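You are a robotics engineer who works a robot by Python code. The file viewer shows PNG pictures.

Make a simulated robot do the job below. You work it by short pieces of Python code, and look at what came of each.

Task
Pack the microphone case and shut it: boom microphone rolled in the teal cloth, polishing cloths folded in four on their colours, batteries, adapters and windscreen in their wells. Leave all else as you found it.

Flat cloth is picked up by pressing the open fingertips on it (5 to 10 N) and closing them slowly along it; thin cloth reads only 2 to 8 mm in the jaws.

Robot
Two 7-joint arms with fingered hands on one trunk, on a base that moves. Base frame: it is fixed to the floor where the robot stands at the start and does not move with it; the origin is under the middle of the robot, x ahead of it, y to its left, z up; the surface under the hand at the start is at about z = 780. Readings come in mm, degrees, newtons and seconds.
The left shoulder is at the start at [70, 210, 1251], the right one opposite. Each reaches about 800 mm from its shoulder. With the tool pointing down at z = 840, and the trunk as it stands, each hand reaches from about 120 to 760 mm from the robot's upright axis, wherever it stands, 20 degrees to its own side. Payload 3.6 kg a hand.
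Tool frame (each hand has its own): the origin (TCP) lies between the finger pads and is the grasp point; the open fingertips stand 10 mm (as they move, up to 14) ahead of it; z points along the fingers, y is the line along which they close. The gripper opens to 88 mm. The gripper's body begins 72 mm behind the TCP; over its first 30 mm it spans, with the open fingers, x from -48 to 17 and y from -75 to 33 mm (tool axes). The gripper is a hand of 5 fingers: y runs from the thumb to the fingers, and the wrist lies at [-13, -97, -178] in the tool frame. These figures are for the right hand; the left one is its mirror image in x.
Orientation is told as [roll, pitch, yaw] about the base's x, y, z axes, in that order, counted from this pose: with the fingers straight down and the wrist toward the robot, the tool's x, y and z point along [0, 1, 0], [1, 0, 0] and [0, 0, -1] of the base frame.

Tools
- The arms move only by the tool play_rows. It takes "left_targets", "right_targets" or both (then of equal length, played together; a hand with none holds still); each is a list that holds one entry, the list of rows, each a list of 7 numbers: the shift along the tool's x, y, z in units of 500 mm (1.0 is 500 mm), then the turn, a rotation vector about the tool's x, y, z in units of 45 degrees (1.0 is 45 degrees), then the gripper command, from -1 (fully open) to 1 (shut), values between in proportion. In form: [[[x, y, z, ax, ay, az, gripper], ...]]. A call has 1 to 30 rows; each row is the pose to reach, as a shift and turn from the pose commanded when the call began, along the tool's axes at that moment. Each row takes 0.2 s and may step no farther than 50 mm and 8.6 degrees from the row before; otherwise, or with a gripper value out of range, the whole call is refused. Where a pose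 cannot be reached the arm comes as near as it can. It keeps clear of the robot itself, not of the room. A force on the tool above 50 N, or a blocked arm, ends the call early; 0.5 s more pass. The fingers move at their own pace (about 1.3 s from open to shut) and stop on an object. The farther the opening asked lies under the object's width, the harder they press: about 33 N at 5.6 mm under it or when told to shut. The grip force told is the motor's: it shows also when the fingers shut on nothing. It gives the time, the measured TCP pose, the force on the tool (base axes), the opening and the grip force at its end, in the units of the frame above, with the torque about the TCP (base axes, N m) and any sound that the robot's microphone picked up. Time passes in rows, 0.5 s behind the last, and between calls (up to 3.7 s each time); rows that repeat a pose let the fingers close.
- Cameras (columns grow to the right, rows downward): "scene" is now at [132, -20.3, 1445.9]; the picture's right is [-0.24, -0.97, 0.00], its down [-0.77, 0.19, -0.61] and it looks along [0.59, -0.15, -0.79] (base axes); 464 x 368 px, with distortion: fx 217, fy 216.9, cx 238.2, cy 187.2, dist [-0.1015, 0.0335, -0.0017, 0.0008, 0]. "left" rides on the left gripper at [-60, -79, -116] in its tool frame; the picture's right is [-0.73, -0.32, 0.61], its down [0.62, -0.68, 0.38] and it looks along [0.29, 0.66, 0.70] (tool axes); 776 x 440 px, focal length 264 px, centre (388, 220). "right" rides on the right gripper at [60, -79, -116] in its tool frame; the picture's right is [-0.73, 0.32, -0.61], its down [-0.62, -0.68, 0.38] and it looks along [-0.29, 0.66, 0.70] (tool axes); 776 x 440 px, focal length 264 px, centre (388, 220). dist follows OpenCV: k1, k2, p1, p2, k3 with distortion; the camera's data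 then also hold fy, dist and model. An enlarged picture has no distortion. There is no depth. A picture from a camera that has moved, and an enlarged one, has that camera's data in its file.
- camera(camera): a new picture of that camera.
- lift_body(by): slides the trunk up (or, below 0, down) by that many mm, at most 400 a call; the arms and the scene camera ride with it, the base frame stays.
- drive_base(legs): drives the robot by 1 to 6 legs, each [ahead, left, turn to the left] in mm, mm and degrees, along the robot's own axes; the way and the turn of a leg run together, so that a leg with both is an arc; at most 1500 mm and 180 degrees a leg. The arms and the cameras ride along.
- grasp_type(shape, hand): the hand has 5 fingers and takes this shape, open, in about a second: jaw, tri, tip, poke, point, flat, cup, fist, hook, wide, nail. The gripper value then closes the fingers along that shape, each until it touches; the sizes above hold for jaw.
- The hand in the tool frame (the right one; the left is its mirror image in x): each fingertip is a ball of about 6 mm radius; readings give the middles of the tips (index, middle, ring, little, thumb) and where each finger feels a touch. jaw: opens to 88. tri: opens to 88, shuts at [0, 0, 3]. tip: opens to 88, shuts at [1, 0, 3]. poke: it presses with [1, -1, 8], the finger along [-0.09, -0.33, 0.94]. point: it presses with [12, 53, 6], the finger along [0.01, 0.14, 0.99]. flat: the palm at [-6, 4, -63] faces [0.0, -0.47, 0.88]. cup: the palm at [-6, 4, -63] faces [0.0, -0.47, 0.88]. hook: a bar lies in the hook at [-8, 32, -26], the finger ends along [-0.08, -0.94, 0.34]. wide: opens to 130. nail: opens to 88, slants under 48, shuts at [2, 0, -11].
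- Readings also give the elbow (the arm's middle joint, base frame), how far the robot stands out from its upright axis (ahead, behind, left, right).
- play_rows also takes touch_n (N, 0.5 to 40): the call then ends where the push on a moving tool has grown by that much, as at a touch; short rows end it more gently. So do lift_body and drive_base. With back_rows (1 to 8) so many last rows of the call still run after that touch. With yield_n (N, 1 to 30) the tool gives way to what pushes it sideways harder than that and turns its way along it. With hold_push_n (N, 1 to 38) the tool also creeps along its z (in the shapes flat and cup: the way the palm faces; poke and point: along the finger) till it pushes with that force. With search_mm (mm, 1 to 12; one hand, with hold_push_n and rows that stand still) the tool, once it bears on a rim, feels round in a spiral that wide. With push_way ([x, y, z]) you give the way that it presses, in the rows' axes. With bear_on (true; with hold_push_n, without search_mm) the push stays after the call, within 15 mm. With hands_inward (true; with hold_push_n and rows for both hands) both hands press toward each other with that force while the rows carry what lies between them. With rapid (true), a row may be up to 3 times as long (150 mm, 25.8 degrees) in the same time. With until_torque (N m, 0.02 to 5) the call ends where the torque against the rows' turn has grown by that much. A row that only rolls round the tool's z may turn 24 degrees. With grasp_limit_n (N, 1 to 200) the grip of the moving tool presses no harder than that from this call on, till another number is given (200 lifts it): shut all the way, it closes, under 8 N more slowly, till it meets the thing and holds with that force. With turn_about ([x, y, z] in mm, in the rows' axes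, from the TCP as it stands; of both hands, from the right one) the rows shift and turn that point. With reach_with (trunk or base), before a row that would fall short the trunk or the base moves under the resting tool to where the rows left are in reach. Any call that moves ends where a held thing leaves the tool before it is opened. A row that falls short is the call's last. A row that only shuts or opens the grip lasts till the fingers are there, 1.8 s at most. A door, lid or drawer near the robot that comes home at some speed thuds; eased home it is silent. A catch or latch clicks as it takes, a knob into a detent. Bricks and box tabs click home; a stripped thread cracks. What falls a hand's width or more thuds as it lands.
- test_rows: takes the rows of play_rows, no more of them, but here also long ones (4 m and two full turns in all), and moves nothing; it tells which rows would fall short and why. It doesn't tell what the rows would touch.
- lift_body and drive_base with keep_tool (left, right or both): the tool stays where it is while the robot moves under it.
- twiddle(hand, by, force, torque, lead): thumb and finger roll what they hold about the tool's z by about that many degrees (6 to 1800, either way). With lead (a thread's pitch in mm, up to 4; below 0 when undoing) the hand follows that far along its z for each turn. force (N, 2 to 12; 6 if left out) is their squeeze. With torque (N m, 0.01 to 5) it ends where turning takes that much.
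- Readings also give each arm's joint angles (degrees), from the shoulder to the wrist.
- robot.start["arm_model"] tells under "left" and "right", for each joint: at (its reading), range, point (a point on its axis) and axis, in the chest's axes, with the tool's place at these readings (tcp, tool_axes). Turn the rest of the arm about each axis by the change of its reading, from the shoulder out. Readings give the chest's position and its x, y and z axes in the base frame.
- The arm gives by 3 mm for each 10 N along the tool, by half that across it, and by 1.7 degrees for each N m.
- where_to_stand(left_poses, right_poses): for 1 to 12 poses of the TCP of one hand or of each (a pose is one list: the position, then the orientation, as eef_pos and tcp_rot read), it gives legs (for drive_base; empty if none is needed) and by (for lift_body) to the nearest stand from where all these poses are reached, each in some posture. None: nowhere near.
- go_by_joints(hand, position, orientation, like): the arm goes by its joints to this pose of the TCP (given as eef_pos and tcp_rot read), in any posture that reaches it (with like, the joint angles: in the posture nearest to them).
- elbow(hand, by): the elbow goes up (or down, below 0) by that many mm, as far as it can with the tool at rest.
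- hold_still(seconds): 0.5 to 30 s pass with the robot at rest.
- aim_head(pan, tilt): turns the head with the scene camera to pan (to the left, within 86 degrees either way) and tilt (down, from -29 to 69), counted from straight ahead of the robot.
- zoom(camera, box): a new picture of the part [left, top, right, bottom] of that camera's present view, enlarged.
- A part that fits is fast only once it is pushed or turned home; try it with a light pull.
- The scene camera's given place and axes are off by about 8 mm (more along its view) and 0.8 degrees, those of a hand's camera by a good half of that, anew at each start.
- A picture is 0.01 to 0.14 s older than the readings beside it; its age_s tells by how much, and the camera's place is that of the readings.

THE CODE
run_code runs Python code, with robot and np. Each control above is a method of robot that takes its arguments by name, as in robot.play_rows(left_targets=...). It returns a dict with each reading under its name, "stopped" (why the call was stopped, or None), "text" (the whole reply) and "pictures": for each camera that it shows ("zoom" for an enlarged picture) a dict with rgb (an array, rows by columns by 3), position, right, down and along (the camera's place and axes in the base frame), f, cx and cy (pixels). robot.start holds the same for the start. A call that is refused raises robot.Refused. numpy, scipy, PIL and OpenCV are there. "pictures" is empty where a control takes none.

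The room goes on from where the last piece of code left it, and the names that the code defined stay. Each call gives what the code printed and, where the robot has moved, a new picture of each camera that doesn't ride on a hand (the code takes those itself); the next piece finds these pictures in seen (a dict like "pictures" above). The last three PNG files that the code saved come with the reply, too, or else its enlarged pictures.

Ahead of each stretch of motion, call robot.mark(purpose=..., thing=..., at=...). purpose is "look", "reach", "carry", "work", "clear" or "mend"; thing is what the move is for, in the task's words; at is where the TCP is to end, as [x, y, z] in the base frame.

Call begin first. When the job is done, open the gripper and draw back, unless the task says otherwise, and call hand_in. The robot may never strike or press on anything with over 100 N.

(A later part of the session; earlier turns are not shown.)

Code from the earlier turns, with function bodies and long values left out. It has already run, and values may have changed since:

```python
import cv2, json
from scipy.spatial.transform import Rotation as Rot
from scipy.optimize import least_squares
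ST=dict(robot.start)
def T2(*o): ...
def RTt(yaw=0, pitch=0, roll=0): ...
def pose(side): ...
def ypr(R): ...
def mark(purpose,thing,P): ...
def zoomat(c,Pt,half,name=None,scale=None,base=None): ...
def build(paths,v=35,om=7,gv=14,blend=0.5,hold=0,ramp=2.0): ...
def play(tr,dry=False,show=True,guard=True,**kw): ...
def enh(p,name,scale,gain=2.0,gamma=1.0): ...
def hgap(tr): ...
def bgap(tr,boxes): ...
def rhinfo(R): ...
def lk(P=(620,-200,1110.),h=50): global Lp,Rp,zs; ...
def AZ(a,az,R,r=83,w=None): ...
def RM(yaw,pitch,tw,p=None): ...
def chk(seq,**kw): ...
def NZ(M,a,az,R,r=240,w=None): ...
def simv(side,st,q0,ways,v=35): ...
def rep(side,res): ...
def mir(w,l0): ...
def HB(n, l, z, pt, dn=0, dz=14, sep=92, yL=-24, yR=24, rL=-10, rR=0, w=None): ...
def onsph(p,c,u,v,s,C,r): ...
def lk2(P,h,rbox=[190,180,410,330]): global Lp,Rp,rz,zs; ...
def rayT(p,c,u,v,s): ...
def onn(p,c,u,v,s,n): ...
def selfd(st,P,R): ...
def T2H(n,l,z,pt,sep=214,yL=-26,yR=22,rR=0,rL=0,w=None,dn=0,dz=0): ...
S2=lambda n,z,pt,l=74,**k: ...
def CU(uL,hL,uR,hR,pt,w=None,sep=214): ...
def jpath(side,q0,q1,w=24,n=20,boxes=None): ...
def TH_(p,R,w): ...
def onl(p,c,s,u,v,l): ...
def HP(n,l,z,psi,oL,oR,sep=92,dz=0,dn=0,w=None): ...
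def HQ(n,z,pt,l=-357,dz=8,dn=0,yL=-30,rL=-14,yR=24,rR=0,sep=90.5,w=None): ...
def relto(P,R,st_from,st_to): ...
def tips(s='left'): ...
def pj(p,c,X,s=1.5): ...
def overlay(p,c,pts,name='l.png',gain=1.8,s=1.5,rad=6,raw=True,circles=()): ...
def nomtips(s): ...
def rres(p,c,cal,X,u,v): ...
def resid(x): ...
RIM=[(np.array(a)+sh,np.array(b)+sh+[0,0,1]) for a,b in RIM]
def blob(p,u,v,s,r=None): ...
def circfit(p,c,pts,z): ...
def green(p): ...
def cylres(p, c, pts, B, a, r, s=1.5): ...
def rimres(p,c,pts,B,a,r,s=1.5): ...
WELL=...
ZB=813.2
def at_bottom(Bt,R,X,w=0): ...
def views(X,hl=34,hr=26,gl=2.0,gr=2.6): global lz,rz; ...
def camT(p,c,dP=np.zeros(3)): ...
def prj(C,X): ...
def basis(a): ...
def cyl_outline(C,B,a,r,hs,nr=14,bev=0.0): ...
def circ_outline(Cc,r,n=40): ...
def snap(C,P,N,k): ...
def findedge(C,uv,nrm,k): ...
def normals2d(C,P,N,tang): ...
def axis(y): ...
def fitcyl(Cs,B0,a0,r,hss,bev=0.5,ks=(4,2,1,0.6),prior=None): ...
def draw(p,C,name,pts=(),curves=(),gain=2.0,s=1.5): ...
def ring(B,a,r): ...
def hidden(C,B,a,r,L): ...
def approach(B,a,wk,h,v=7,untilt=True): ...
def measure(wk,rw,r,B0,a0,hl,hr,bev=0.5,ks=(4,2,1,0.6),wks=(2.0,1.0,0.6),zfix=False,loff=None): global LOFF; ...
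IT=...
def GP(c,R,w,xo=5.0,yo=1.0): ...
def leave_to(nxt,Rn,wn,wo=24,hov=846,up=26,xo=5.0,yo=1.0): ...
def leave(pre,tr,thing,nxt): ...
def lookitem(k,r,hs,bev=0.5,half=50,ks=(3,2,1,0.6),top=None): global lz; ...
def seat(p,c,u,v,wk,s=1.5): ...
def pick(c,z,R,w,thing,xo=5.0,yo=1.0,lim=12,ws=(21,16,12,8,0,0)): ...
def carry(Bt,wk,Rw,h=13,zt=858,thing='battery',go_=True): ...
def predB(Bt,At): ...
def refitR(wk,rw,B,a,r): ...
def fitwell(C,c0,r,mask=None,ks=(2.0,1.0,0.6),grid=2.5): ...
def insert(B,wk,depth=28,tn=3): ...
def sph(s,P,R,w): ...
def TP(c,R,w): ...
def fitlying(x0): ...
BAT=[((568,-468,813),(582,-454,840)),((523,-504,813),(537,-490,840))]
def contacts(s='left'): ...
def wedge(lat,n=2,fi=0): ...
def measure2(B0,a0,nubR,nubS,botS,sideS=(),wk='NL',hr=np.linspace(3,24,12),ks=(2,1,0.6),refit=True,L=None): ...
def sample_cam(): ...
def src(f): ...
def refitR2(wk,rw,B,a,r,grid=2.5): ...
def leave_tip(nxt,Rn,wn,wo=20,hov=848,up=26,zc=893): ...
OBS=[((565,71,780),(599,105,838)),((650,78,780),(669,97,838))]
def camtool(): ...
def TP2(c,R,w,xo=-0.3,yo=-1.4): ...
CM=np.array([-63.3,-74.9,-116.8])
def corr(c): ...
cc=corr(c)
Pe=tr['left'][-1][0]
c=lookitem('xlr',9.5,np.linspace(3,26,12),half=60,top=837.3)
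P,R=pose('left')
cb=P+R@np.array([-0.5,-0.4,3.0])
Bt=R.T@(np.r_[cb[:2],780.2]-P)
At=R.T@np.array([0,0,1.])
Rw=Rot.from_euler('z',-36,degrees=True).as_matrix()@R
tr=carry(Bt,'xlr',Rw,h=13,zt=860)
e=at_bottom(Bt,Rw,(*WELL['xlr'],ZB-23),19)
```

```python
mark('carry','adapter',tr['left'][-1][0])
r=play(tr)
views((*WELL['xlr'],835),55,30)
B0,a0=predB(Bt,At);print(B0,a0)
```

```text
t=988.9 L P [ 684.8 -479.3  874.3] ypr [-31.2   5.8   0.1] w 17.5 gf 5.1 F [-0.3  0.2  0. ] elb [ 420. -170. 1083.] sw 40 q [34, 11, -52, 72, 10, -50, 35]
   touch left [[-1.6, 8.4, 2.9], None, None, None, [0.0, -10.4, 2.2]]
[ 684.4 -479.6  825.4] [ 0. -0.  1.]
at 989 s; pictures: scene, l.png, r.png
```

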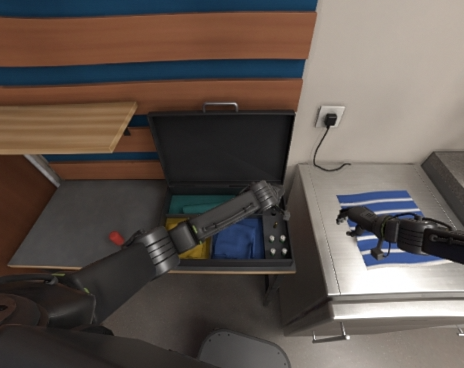

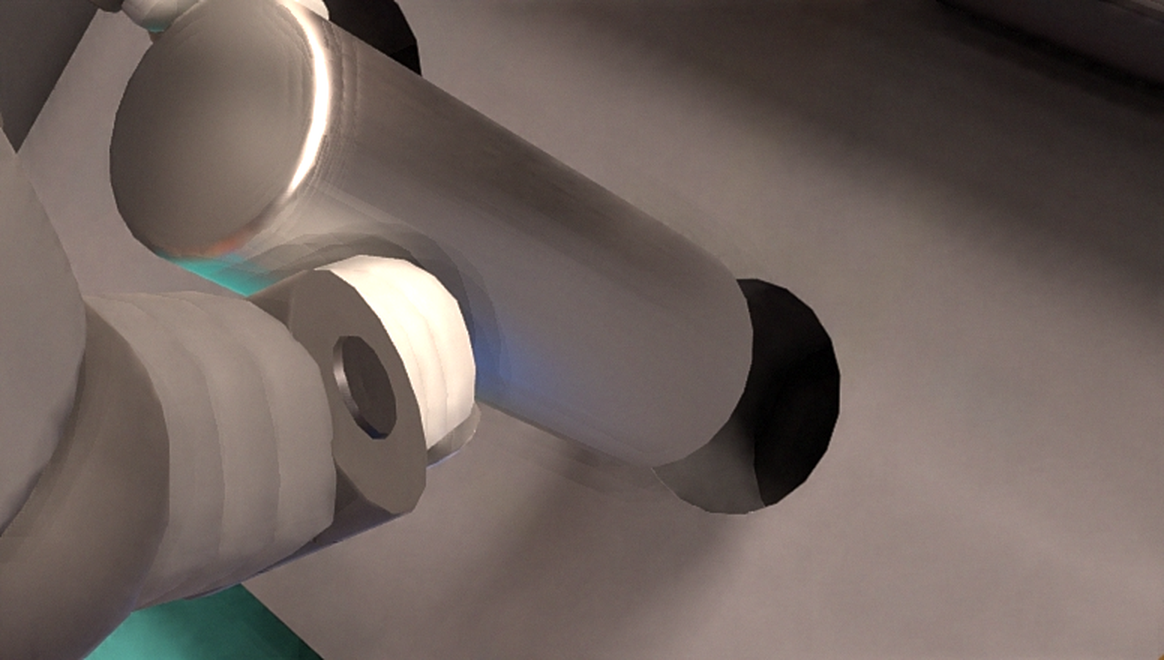

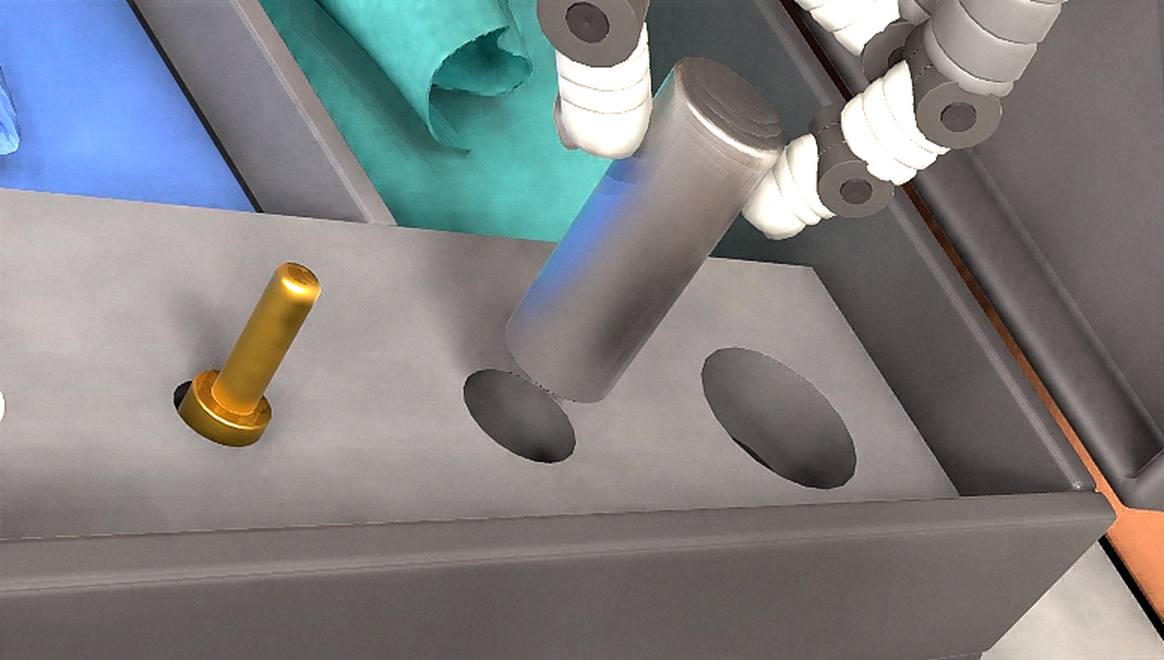

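```python
refitR2('xlr',10.0,B0,a0,9.5,grid=4.0)
LOFF=np.array([-1.0,-1.0])
B,a=measure('xlr',10.1,9.5,B0+[1,1,1],a0,np.linspace(2,24,10),np.linspace(2,38,12),ks=(2.5,1.5,1,0.6))
```

```text
R refit [-2.  -0.4] 45 0.02 r 10.06
  L sees well off [-1.1 -0.7] r 9.99 n 35 res 0.04
  bottom off [-0.6 -0.3 14.8] tilt deg (n,l) [-0.1 -0.7] r 9.44 res 0.05
at 989 s; pictures: l.png, r.png
```

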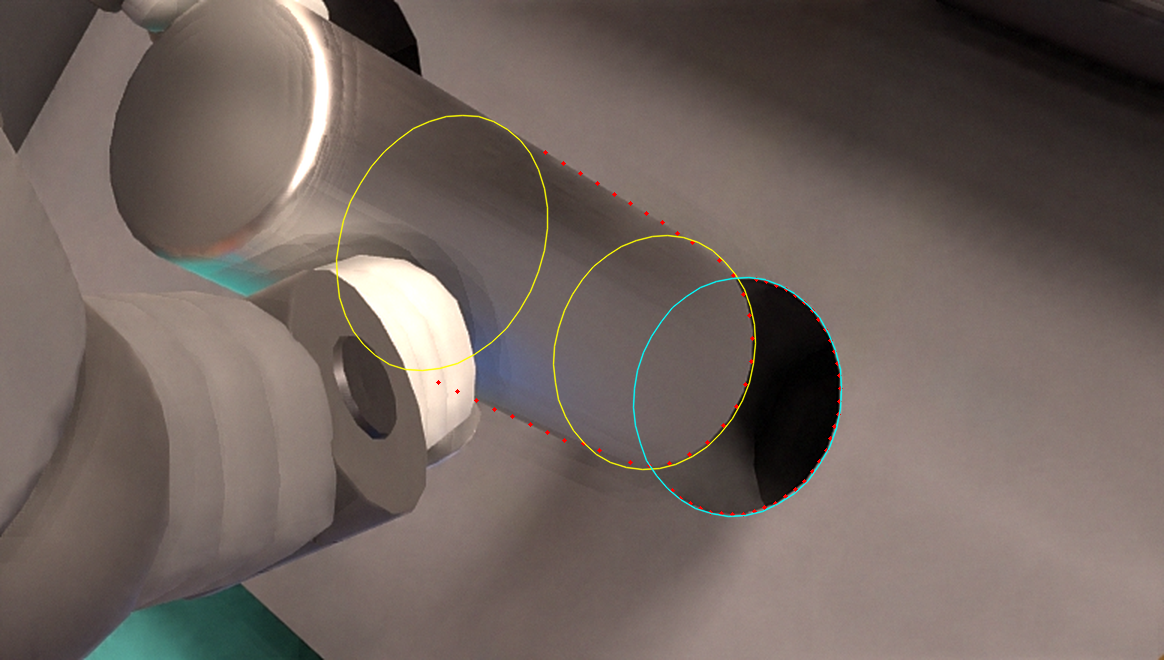

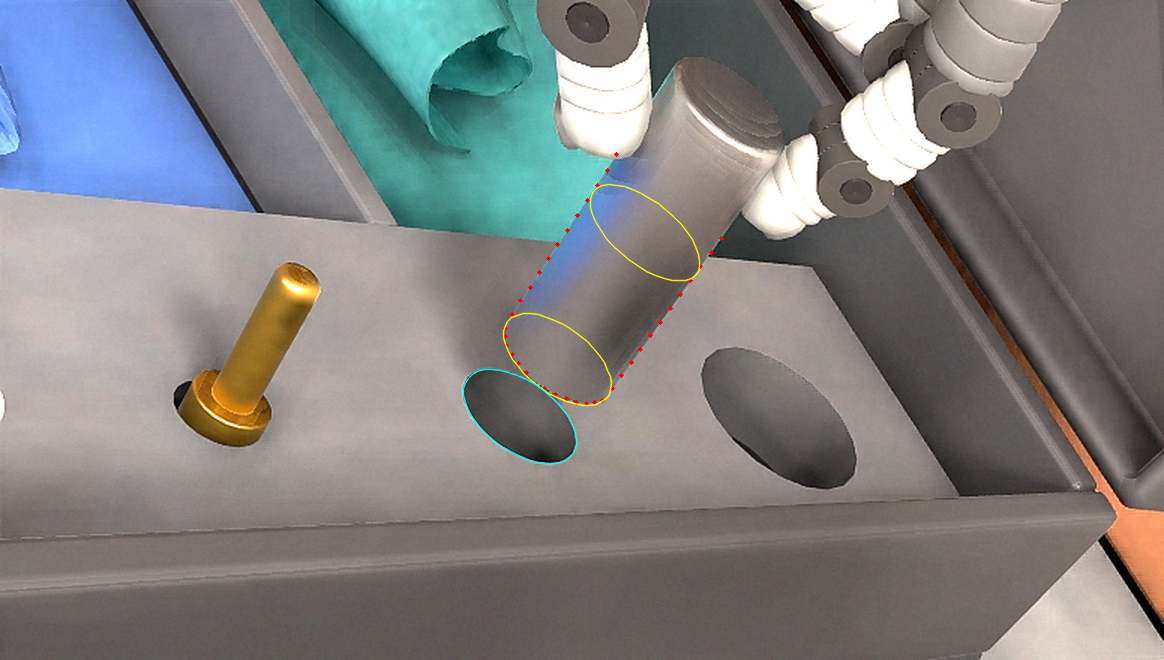

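```python
tr,X,a1=approach(B,a,'xlr',3)
mark('carry','adapter',tr['left'][-1][0])
play(tr)
views((*WELL['xlr'],826),55,30)
refitR2('xlr',10.0,X,a1,9.5)
B,a=measure('xlr',10.0,9.45,X,a1,np.linspace(2,22,10),np.linspace(4,38,12),ks=(1.5,0.9,0.5),zfix=True)
```

```text
t=990.1 L P [ 686.1 -478.5  863.9] ypr [-31.2   5.8   0.1] w 17.5 gf 5.1 F [ 0.1  0.3 -0.3] elb [ 419. -175. 1082.] sw 39 q [34, 10, -52, 69, 9, -48, 35]
   touch left [[-1.0, 9.3, 2.8], None, None, None, [0.1, -10.1, 2.7]]
  R refit [ 0.  -0.1] 30 0.03 r 10.08
  L sees well off [-0.1 -1.2] r 10.01 n 24 res 0.03
  bottom off [0.1 0.5 3.6] tilt deg (n,l) [-0.5 -1. ] r 9.47 res 0.03
at 990 s; pictures: scene, l.png, r.png
```

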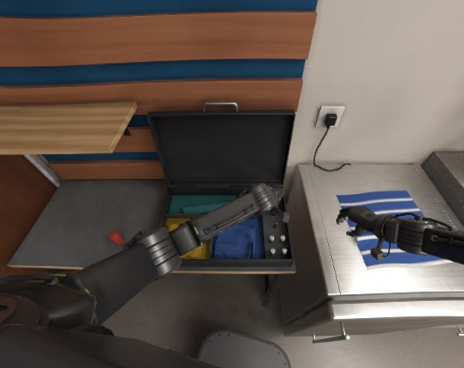

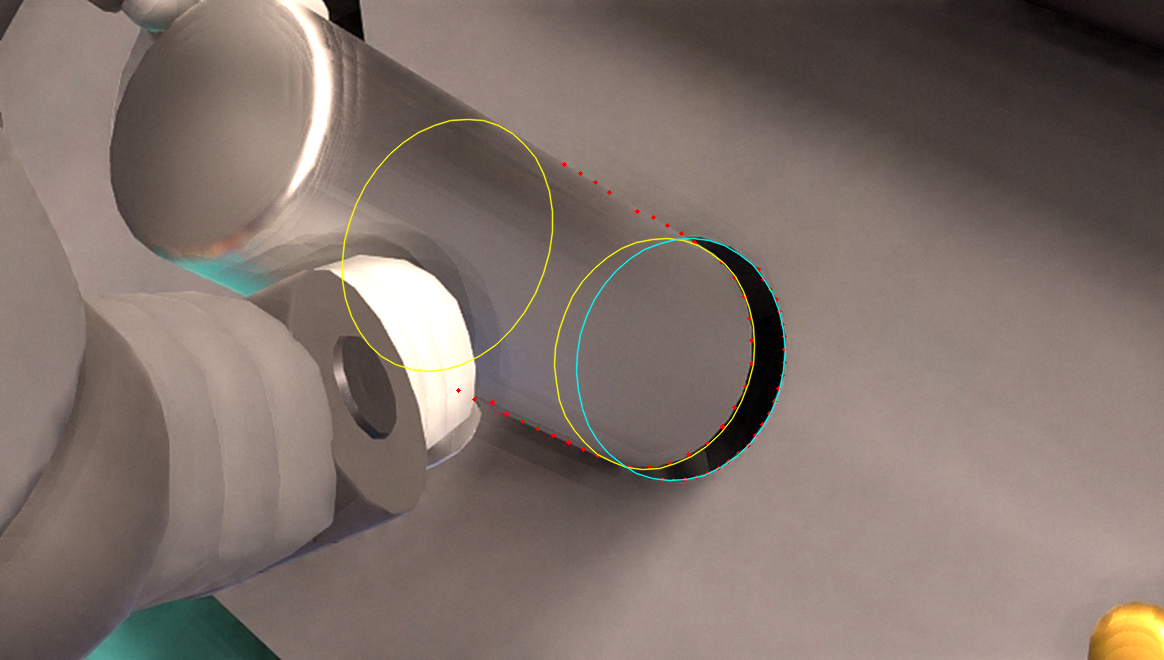

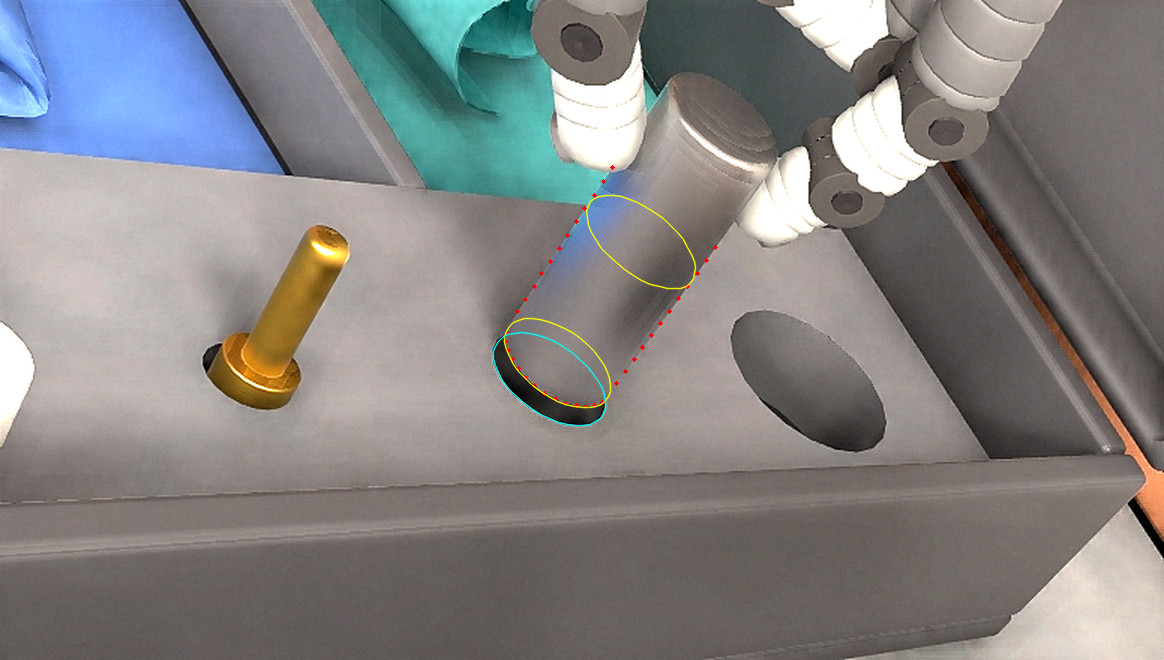

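```python
r=insert(B,'xlr',26,2.5)
views((*WELL['xlr'],826),55,30)
```

```text
STOPPED: stopped in row 13 (left hand): the force on the tool changed by as much as was asked; the commanded pose now lies on the row's line, as far along as the tool got
 t=993.4 L P [ 685.2 -479.3  839.1] ypr [-31.2   5.8   0.1] w 16.7 gf 5.4 F [-0.7  0.4  1.6] elb [ 415. -185. 1078.] sw 39 q [33, 8, -52, 63, 8, -43, 35]
   touch left [[-1.4, 7.9, 3.3], None, None, None, [-0.1, -11.3, 3.0]]
depth 21.2
at 993 s; pictures: scene, l.png, r.png
```

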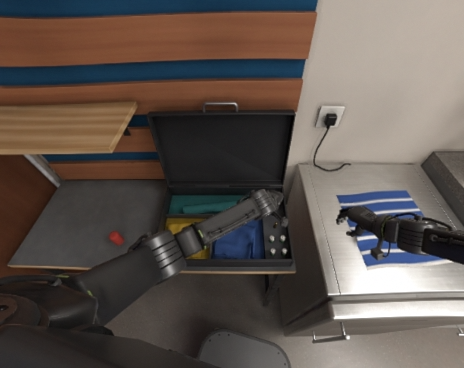

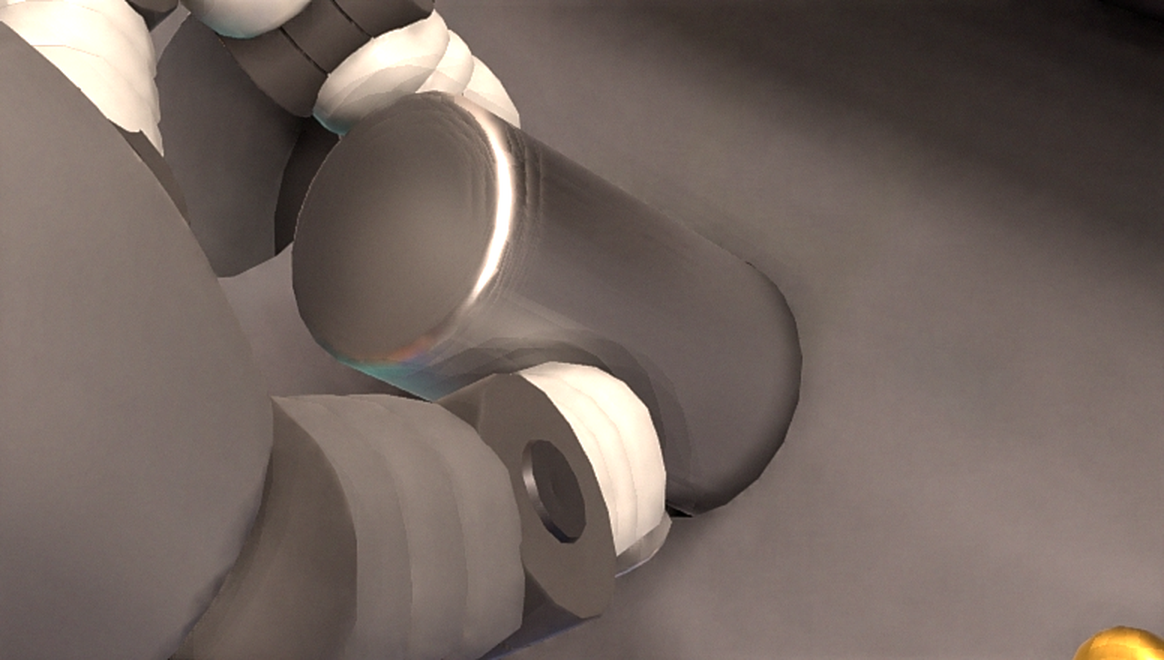

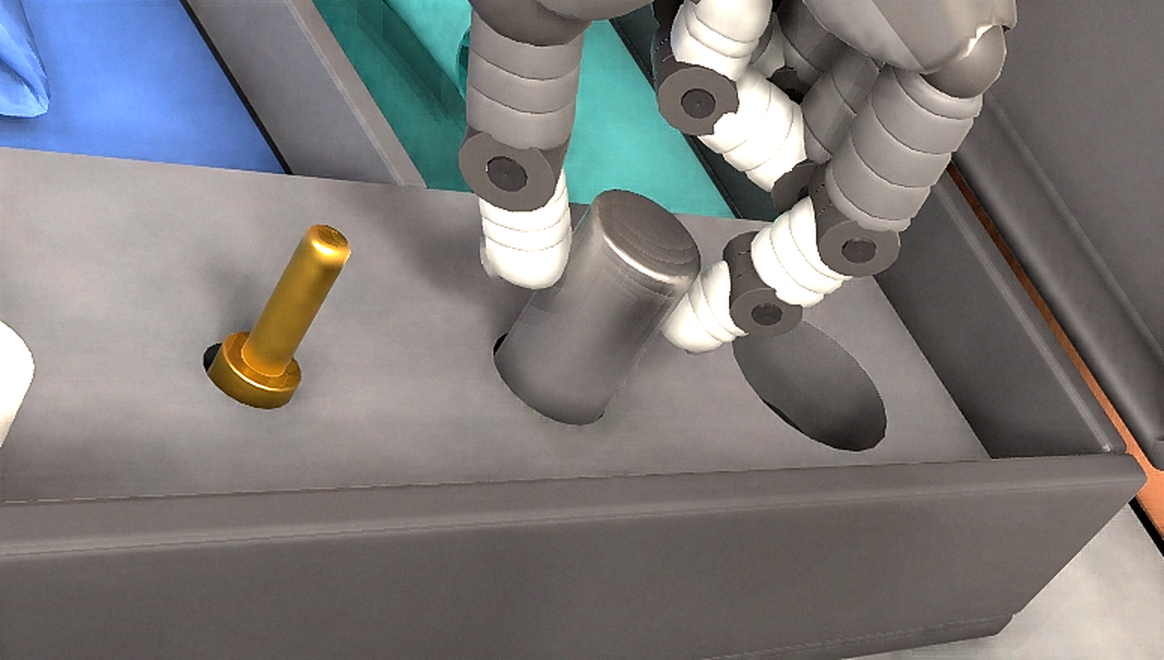

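```python
BAT.append(((675.5,-488.5,813),(695,-469,850)))
print(RIM)
for yw in (-30,-40,-50,-60):
  for pt in (0,6,12):
    Rw=RTt(yw,pt,0);e=TP((*WELL['wind'],791.5+42),Rw,42);e2=TP((*WELL['wind'],791.5+42+8),Rw,42)
    print(yw,pt,bgap({'left':[e]},RIM)['left'],bgap({'left':[e2]},RIM)['left'],bgap({'left':[e]},BAT)['left'],hgap({'left':[e]}))
Rg=RTt(0,6,0)
pre,tr=leave_tip(IT['wind'],Rg,46,wo=27,hov=853,zc=897,up=28)
chk(tr);print(bgap(tr,RIM),bgap(tr,BAT[:5]),bgap(tr,OBS[:1]))
print([p.round().tolist() for p,_,_ in tr['left']])
```

```text
[(array([ 492, -529,  780]), array([503, -66, 839])), (array([492, -77, 780]), array([794, -66, 839])), (array([ 492, -529,  780]), array([ 794, -517,  839])), (array([ 502, -262,  780]), array([ 679, -254,  814])), (array([ 674, -444,  780]), array([684, -74, 814])), (array([ 502, -519,  780]), array([ 784, -439,  814]))]
-30 0 (10.2, 0.0, 2.0, 1.0) (12.1, 0.0, 2.0, 1.0) (16.7, 0.0, 5.0, 16.0) (132, 0, (15, 5))
-30 6 (10.2, 0.0, 5.0, 4.0) (14.4, 0.0, 2.0, 1.0) (13.0, 0.0, 5.0, 10.0) (136, 0, (15, 5))
-30 12 (7.4, 0.0, 5.0, 4.0) (15.4, 0.0, 5.0, 4.0) (9.6, 0.0, 5.0, 10.0) (140, 0, (15, 5))
-40 0 (4.9, 0.0, 2.0, 1.0) (7.5, 0.0, 2.0, 1.0) (21.2, 0.0, 5.0, 10.0) (150, 0, (15, 5))
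-40 6 (6.2, 0.0, 2.0, 1.0) (10.3, 0.0, 2.0, 1.0) (18.2, 0.0, 5.0, 10.0) (155, 0, (15, 5))
-40 12 (7.4, 0.0, 5.0, 4.0) (13.6, 0.0, 2.0, 1.0) (15.8, 0.0, 5.0, 10.0) (162, 0, (15, 5))
-50 0 (0.5, 0.0, 2.0, 1.0) (4.0, 0.0, 2.0, 1.0) (26.2, 0.0, 5.0, 10.0) (168, 0, (15, 5))
-50 6 (2.1, 0.0, 2.0, 1.0) (7.4, 0.0, 2.0, 1.0) (24.1, 0.0, 5.0, 10.0) (175, 0, (15, 5))
-50 12 (5.0, 0.0, 2.0, 1.0) (11.1, 0.0, 2.0, 1.0) (22.5, 0.0, 5.0, 10.0) (183, 0, (15, 5))
-60 0 (-3.1, 0.0, 2.0, 1.0) (1.8, 0.0, 2.0, 1.0) (31.6, 0.0, 5.0, 10.0) (186, 0, (15, 5))
-60 6 (-0.9, 0.0, 2.0, 1.0) (5.6, 0.0, 2.0, 1.0) (30.3, 0.0, 5.0, 10.0) (195, 0, (15, 5))
-60 12 (2.6, 0.0, 2.0, 1.0) (9.6, 0.0, 2.0, 1.0) (29.4, 0.0, 5.0, 10.0) (204, 0, (15, 5))
n 24 hgap (131, 0, (15, 5))
  left err 0.0 elb [ 265.  140. 1234.  116.] q [-43.  72.  -1.  91.   3. -12.  79.] qmin [-44.   8. -52.  63.   3. -54.  33.] qmax [ 34.  75.   0. 110.  15. -12.  80.]
{'left': (13.9, 0.0, 2.0, 1.0)} {'left': (18.4, 0.0, 4.0, 16.0)} {'left': (10.3, 22.0, 0.0, 4.0)}
[[685.0, -479.0, 842.0], [685.0, -479.0, 848.0], [685.0, -479.0, 859.0], [683.0, -465.0, 872.0], [677.0, -435.0, 883.0], [672.0, -405.0, 893.0], [666.0, -374.0, 897.0], [660.0, -342.0, 896.0], [654.0, -310.0, 896.0], [648.0, -278.0, 896.0], [643.0, -246.0, 895.0], [637.0, -214.0, 895.0], [631.0, -182.0, 894.0], [625.0, -150.0, 894.0], [619.0, -118.0, 894.0], [613.0, -86.0, 893.0], [607.0, -54.0, 893.0], [602.0, -22.0, 892.0], [596.0, 10.0, 891.0], [591.0, 37.0, 882.0], [586.0, 62.0, 870.0], [583.0, 80.0, 860.0], [582.0, 87.0, 856.0], [582.0, 87.0, 856.0]]
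at 993 s; pictures: none, as the robot has not moved
```

```python
RIM.append((np.array([783,-529,780]),np.array([794,-66,839])))
LIDB=[(np.array([794+i*5.0,-529,839+i*37]),np.array([870,-66,839+(i+1)*37])) for i in range(8)]
for yw in (-25,-30,-35,-40):
  for pt in (6,10,14):
    Rw=RTt(yw,pt,0);e=TP((*WELL['wind'],791.5+42),Rw,40);e2=TP((*WELL['wind'],791.5+42+8),Rw,40)
    print(yw,pt,bgap({'left':[e]},RIM)['left'],bgap({'left':[e2]},RIM)['left'],bgap({'left':[e]},BAT)['left'],bgap({'left':[e]},LIDB)['left'])
mark('clear','adapter',pre[-1][0]+[0,0,26])
play({'left':pre+tr['left'][:3]},show=False)
mark('reach','windscreen',tr['left'][-1][0])
play({'left':tr['left'][3:]})
rz=zoomat('right',np.array([*WELL['xlr'],826.]),34*2.6);enh(rz,'r.png',1.5,2.6)
lz=zoomat('left',np.array([*IT['wind'][:2],812.]),70);enh(lz,'l.png',1.5,1.8)
```

```text
-25 6 (-2.8, 0.0, 6.0, 1.0) (4.6, 0.0, 6.0, 1.0) (11.2, 0.0, 5.0, 10.0) (3.4, 0.0, 0.0, 7.0)
-25 10 (-0.3, 0.0, 6.0, 1.0) (7.2, 0.0, 6.0, 1.0) (8.5, 0.0, 5.0, 10.0) (5.7, 0.0, 0.0, 5.0)
-25 14 (2.2, 0.0, 6.0, 1.0) (8.6, 0.0, 6.0, 0.0) (6.0, 0.0, 5.0, 10.0) (7.4, 0.0, 0.0, 1.0)
-30 6 (-1.8, 0.0, 6.0, 1.0) (5.1, 0.0, 6.0, 1.0) (13.3, 0.0, 5.0, 10.0) (1.5, 0.0, 0.0, 7.0)
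-30 10 (0.5, 0.0, 6.0, 1.0) (7.7, 0.0, 6.0, 1.0) (10.9, 0.0, 5.0, 10.0) (4.2, 0.0, 0.0, 7.0)
-30 14 (3.0, 0.0, 6.0, 1.0) (9.5, 0.0, 6.0, 0.0) (8.8, 0.0, 5.0, 10.0) (7.0, 0.0, 0.0, 7.0)
-35 6 (-0.4, 0.0, 6.0, 1.0) (5.8, 0.0, 6.0, 1.0) (15.7, 0.0, 5.0, 10.0) (-0.2, 0.0, 0.0, 7.0)
-35 10 (1.7, 0.0, 6.0, 1.0) (8.3, 0.0, 6.0, 1.0) (13.7, 0.0, 5.0, 10.0) (2.4, 0.0, 0.0, 7.0)
-35 14 (4.0, 0.0, 6.0, 1.0) (10.5, 0.0, 6.0, 0.0) (12.0, 0.0, 5.0, 10.0) (5.0, 0.0, 0.0, 7.0)
-40 6 (1.3, 0.0, 6.0, 1.0) (6.8, 0.0, 6.0, 1.0) (18.4, 0.0, 5.0, 10.0) (-1.7, 0.0, 0.0, 7.0)
-40 10 (3.2, 0.0, 6.0, 1.0) (9.3, 0.0, 6.0, 1.0) (16.7, 0.0, 5.0, 10.0) (0.8, 0.0, 0.0, 7.0)
-40 14 (5.3, 0.0, 6.0, 1.0) (11.7, 0.0, 6.0, 0.0) (15.3, 0.0, 5.0, 10.0) (3.3, 0.0, 0.0, 7.0)
 t=1000.9 L P [581.4  87.1 853.5] ypr [ 0.2  6.  -0.1] w 44.6 gf 0.1 F [-1.4 -0.   0. ] elb [ 256.  132. 1226.] sw 114 q [-42, 70, -1, 90, 7, -12, 74]
at 1001 s; pictures: scene, r.png, l.png
```

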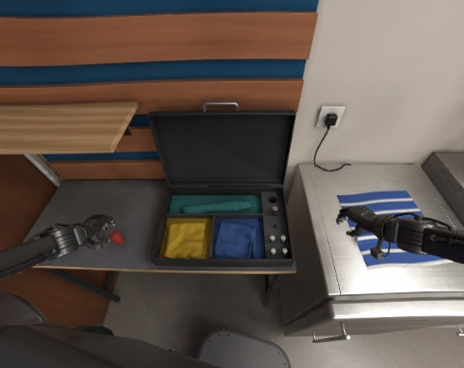

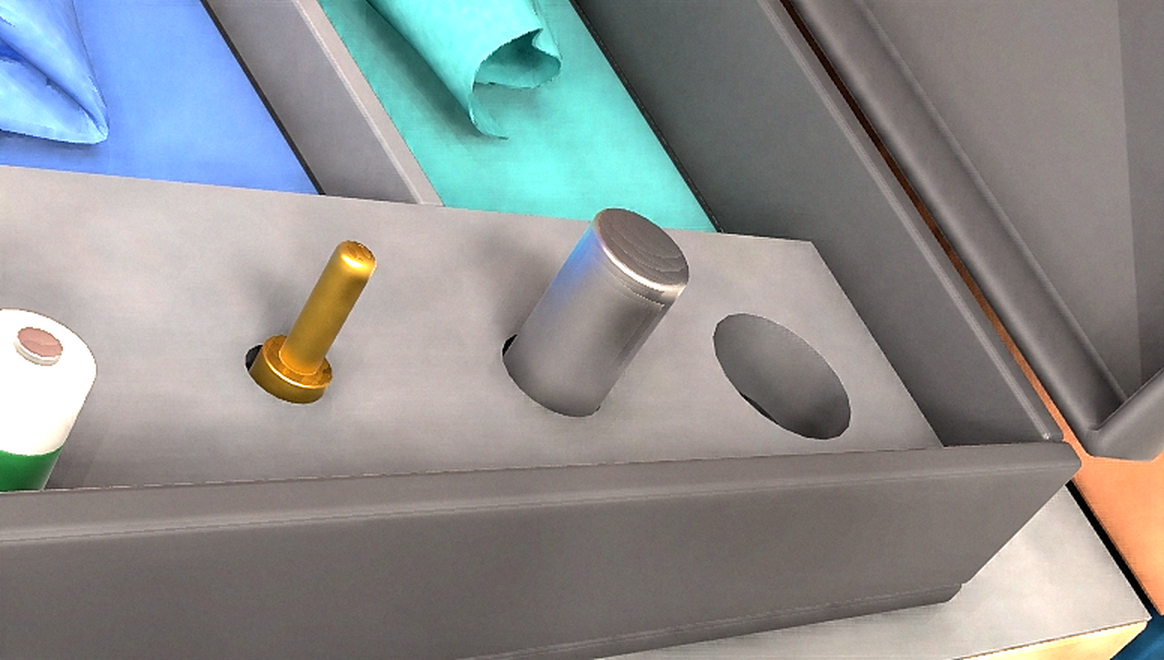

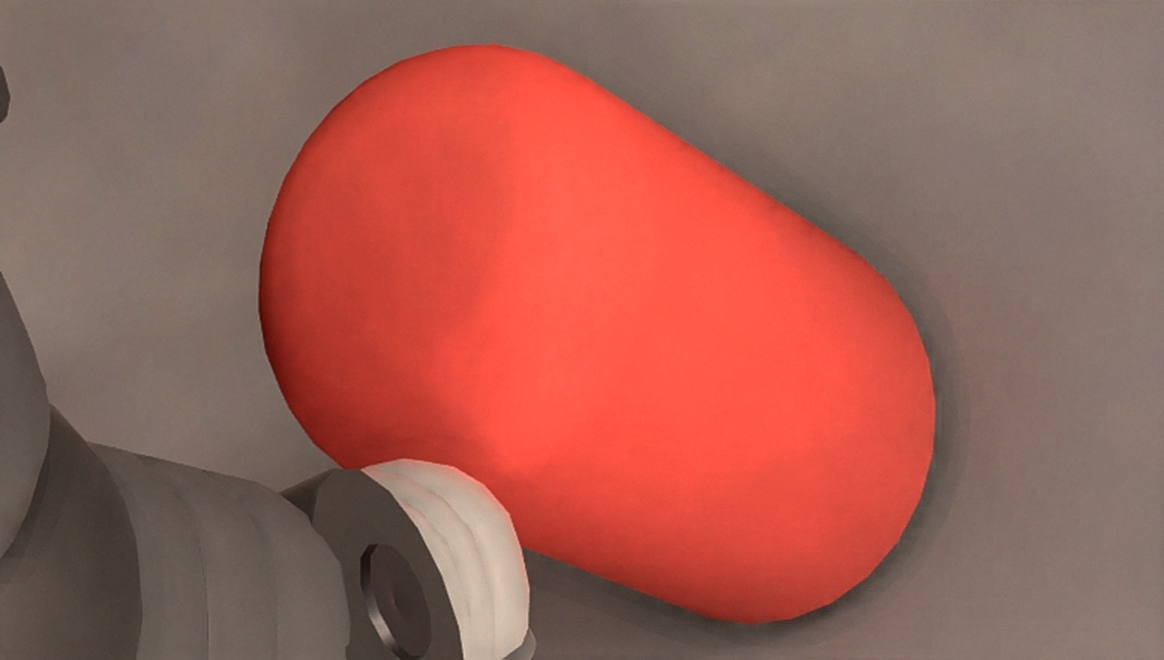

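```python
from scipy.spatial import ConvexHull
def redcont(p,thr=0.5):
    a=cv2.GaussianBlur(p['rgb'].astype(np.float32),(0,0),0.7);red=(a[...,0]-0.5*(a[...,1]+a[...,2]))/(a.sum(2)/3+8)
    from skimage import measure as M_
    return red
def redpts(p,thr=0.55):
    a=cv2.GaussianBlur(p['rgb'].astype(np.float32),(0,0),0.7);red=(a[...,0]-0.5*(a[...,1]+a[...,2]))/(a.sum(2)/3+8)
    big=cv2.resize(red,None,fx=3,fy=3,interpolation=cv2.INTER_LINEAR)
    cs,_=cv2.findContours((big>thr).astype(np.uint8),cv2.RETR_EXTERNAL,cv2.CHAIN_APPROX_NONE);cn=max(cs,key=cv2.contourArea)[:,0,:].astype(float)
    pts=(cn[::12]+0.5)/3;h,w=red.shape;ok=(pts[:,0]>3)&(pts[:,0]<w-3)&(pts[:,1]>3)&(pts[:,1]<h-3)
    hull=cv2.convexHull(cn.astype(np.float32));d=np.array([cv2.pointPolygonTest(hull,(float(u*3-.5),float(v*3-.5)),True) for u,v in pts])
    return pts[ok&(d<4)]
def sdf_rc(X,B,a,r,H,fb,ft):
    v=X-B;z=v@a;rho=np.linalg.norm(v-z[...,None]*a,axis=-1);f=np.where(z>H/2,ft,fb)
    q1=rho-(r-f);q2=np.abs(z-H/2)-(H/2-f)
    return np.minimum(np.maximum(q1,q2),0)+np.hypot(np.maximum(q1,0),np.maximum(q2,0))-f
def silres(C,pts,B,a,r,H,fb,ft):
    d=np.c_[(pts[:,0]-C['cx'])/C['f'],(pts[:,1]-C['cy'])/C['f'],np.ones(len(pts))]@C['M'];d/=np.linalg.norm(d,axis=1)[:,None]
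    t0=d@(B+a*H/2-C['O']);ts=t0[:,None]+np.linspace(-45,45,181)[None]
    return sdf_rc(C['O']+d[:,None,:]*ts[...,None],B,a,r,H,fb,ft).min(1)
C=camT(lz,'left');pts=redpts(lz);up=np.array([0,0,1.])
f=lambda y:np.r_[silres(C,pts,np.r_[y[:2],780.2],up,*y[2:6])]
so=least_squares(f,[582,87,17,57,5,8],loss='cauchy',f_scale=0.2,diff_step=None,x_scale=1.0);print(so.x.round(2),np.median(abs(so.fun)),len(pts))
y=so.x;draw(lz,C,'l.png',[pts],[(ring(np.r_[y[:2],780.2+y[4]],up,y[2]),(255,255,0)),(ring(np.r_[y[:2],780.2+y[3]-y[5]],up,y[2]),(255,255,0))],1.8)
print(camtool())
```

```text
[583.4  87.8  17.2  55.2   2.9   8.8] 0.06604679057915774 263
[ -62.6  -73.2 -116.1]
at 1001 s; pictures: l.png
```

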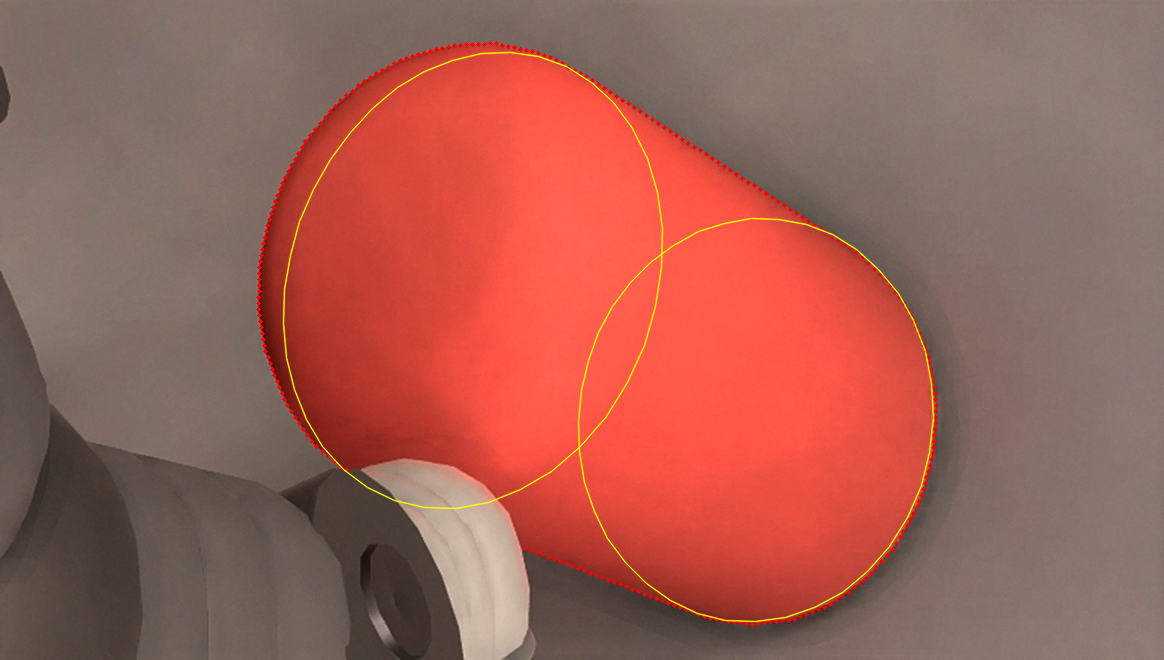

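```python
cc=corr(y[:2]);print(cc)
Rg=RTt(0,9,0)
tr=build({'left':[TP2((*cc,840),Rg,46,-0.3,-1.0),TP2((*cc,821.5),Rg,46,-0.3,-1.0)]},v=10,hold=0)
Pe=tr['left'][-1][0]
tr['left']+=[(Pe,Rg,w) for w in (43,39,35,31,26,20,10,0,0)]
mark('reach','windscreen',Pe)
play(tr,grasp_limit_n=4)
wd=wedge(np.array([1,0,0.]),2)
print(ST['left_fingertips'],ST['left_touch']);print(tips().round(1))
lz=zoomat('left',np.array([*cc,812.]),70)
C=camT(lz,'left');pts=redpts(lz)
so=least_squares(lambda y:np.r_[silres(C,pts,y[:3],axis(y[3:5]),17.15,55.2,2.9,8.8),(y[2]-780.2)*1],np.r_[cc,780.2,0,0],loss='cauchy',f_scale=0.2,x_scale=[1,1,1,.02,.02]);y=so.x;print(y[:3].round(2),np.degrees(y[3:]).round(1),np.median(abs(so.fun)))
draw(lz,C,'l.png',[pts],[(ring(y[:3]+3*axis(y[3:5]),axis(y[3:5]),17.15),(255,255,0))],1.8)
P,R=pose('left');print(R.T@(np.r_[corr(y[:2]),821.5]-P))
```

```text
[581.7  87.1]
  extra {'left_mean force': [-0.11, 0.12, 0.11], 'right_mean force': [-0.13, 0.1, 0.04]}
 t=1004.6 L P [582.3  87.6 824.7] ypr [ 0.2  8.9 -0.2] w 29.3 gf 4.1 F [ 0.3  0.5 -0.9] elb [ 246.  113. 1183.] sw 106 q [-34, 61, -4, 84, 2, -9, 70]
   touch left [[-0.4, 17.2, 2.7], None, None, None, [-1.3, -17.6, 2.7]]
wedge [-0.8 -0.2 -0.5] mean -0.55 sep 42.1 mid [-0.5 -0.   2.7] gf 3.9
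[[-0.1, 20.0, 3.7], [6.9, -2.5, -45.9], [20.7, -5.4, -52.5], [29.8, -5.5, -56.6], [0.1, -22.1, 1.8]] [[0.1, 17.1, 2.8], None, None, None, [-1.2, -16.7, 3.0]]
[[602.6  87.6 824.1]
 [572.7  94.6 869.6]
 [568.7 108.4 875.7]
 [568.  117.5 879.7]
 [560.7  87.6 819.5]]
[584.3  87.3 781. ] [0.8 0.1] 0.026106041672775637
[-0.2 -0.5  3.2]
at 1006 s; pictures: scene, l.png
```

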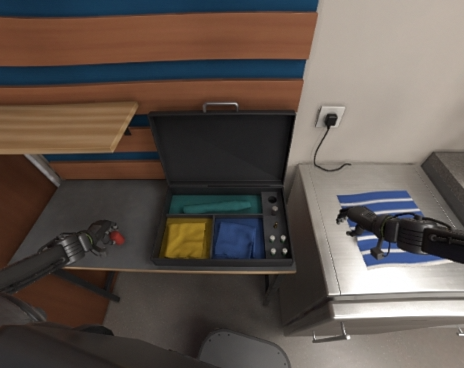

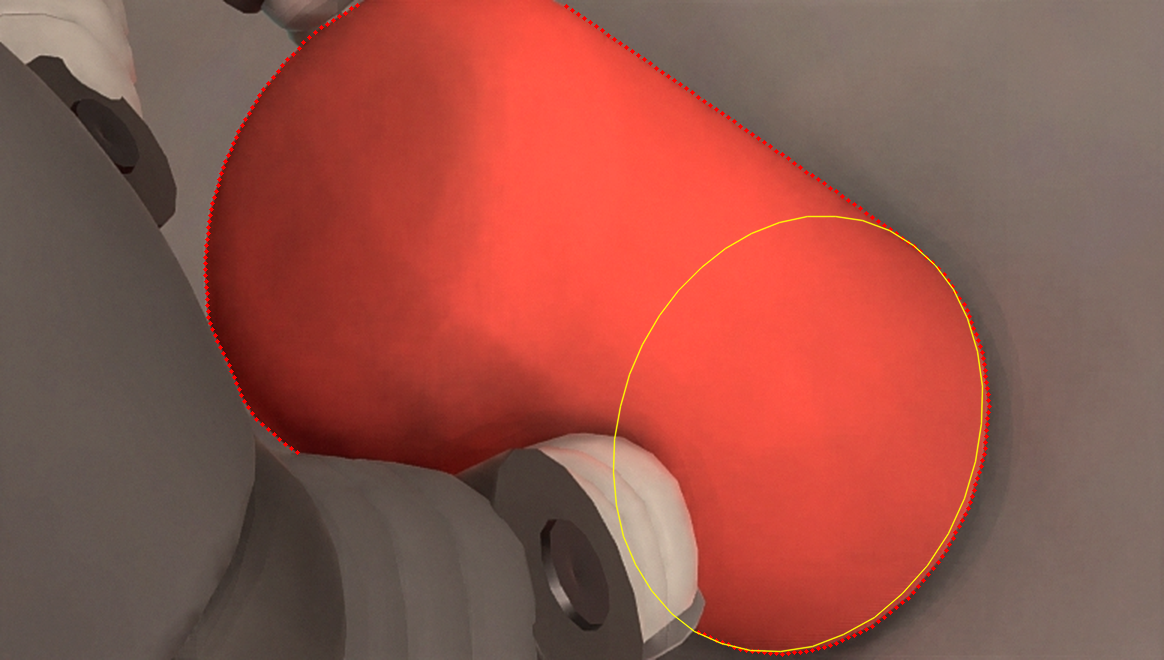

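```python
P,R=pose('left')
cb=P+R@np.array([-0.4,-0.3,3.0])
Bt=R.T@(np.r_[cb[:2],780.4]-P);At=R.T@np.array([0,0,1.]);print(Bt,At)
Rw=Rot.from_euler('z',-33,degrees=True).as_matrix()@R;print(ypr(Rw))
b=P+R@Bt;e=np.array(WELL['wind']);zt=860
Rm=Rot.from_rotvec(0.8*Rot.from_matrix(Rw@R.T).as_rotvec()).as_matrix()@R
ways=[at_bottom(Bt,R,(b[0],b[1],822)),at_bottom(Bt,R,(*(0.92*b[:2]+0.08*e),zt)),at_bottom(Bt,Rm,(*(0.18*b[:2]+0.82*e),zt+2)),at_bottom(Bt,Rw,(e[0]-6,e[1]+12,zt-10)),at_bottom(Bt,Rw,(e[0]-3,e[1],ZB+16))]
tr=build({'left':ways},v=[32,32,32,30,18],hold=1,blend=0.4,ramp=3);chk(tr);print([(p+R_@Bt).round().tolist() for p,R_,w in tr['left']])
t2={'left':[(p,r_,32) for p,r_,w in tr['left']]}
print(bgap(t2,RIM),bgap(t2,BAT),bgap(t2,LIDB))
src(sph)
```

```text
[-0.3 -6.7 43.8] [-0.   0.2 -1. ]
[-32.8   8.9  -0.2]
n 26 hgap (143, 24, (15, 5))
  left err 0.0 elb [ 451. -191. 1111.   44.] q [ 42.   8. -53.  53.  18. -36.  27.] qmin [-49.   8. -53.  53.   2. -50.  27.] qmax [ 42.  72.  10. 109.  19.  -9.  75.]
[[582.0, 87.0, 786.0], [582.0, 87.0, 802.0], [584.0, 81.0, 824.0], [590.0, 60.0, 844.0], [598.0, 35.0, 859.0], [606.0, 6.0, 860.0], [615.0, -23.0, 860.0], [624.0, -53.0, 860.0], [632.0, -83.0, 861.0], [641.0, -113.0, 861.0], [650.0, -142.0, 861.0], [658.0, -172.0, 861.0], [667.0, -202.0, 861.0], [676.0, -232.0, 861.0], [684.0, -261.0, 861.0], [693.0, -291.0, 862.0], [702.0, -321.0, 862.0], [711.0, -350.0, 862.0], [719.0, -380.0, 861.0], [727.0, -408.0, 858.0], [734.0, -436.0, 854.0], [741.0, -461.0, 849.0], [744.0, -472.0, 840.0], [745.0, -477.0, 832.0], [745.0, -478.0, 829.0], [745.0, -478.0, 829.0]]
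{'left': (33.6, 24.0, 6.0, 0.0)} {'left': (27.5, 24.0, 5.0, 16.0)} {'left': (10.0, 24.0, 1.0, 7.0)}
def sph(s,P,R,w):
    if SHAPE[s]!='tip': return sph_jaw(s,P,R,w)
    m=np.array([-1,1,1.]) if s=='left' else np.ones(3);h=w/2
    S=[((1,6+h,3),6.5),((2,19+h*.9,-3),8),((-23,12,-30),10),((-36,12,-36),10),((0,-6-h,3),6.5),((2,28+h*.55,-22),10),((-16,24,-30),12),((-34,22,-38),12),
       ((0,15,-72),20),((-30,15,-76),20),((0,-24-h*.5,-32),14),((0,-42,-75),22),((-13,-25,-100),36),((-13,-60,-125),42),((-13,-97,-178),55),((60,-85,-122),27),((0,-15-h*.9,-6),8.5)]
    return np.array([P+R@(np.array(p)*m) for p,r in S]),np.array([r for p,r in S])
at 1006 s; pictures: none, as the robot has not moved
```

```python
mark('carry','windscreen',tr['left'][-1][0])
r=play(tr)
views((*WELL['wind'],842),70,36,1.6,2.2)
B0,a0=predB(Bt,At);print(B0,a0)
```

```text
t=1011.8 L P [ 741.8 -478.7  873.5] ypr [-32.8   8.8   0. ] w 29.2 gf 4.0 F [0.4 0.3 0.1] elb [ 443. -196. 1102.] sw 42 q [41, 8, -51, 55, 16, -38, 26]
   touch left [[0.4, 15.8, 3.3], None, None, None, [0.3, -16.6, 3.1]]
[ 741.8 -479.   829.2] [-0. -0.  1.]
at 1012 s; pictures: scene, l.png, r.png
```

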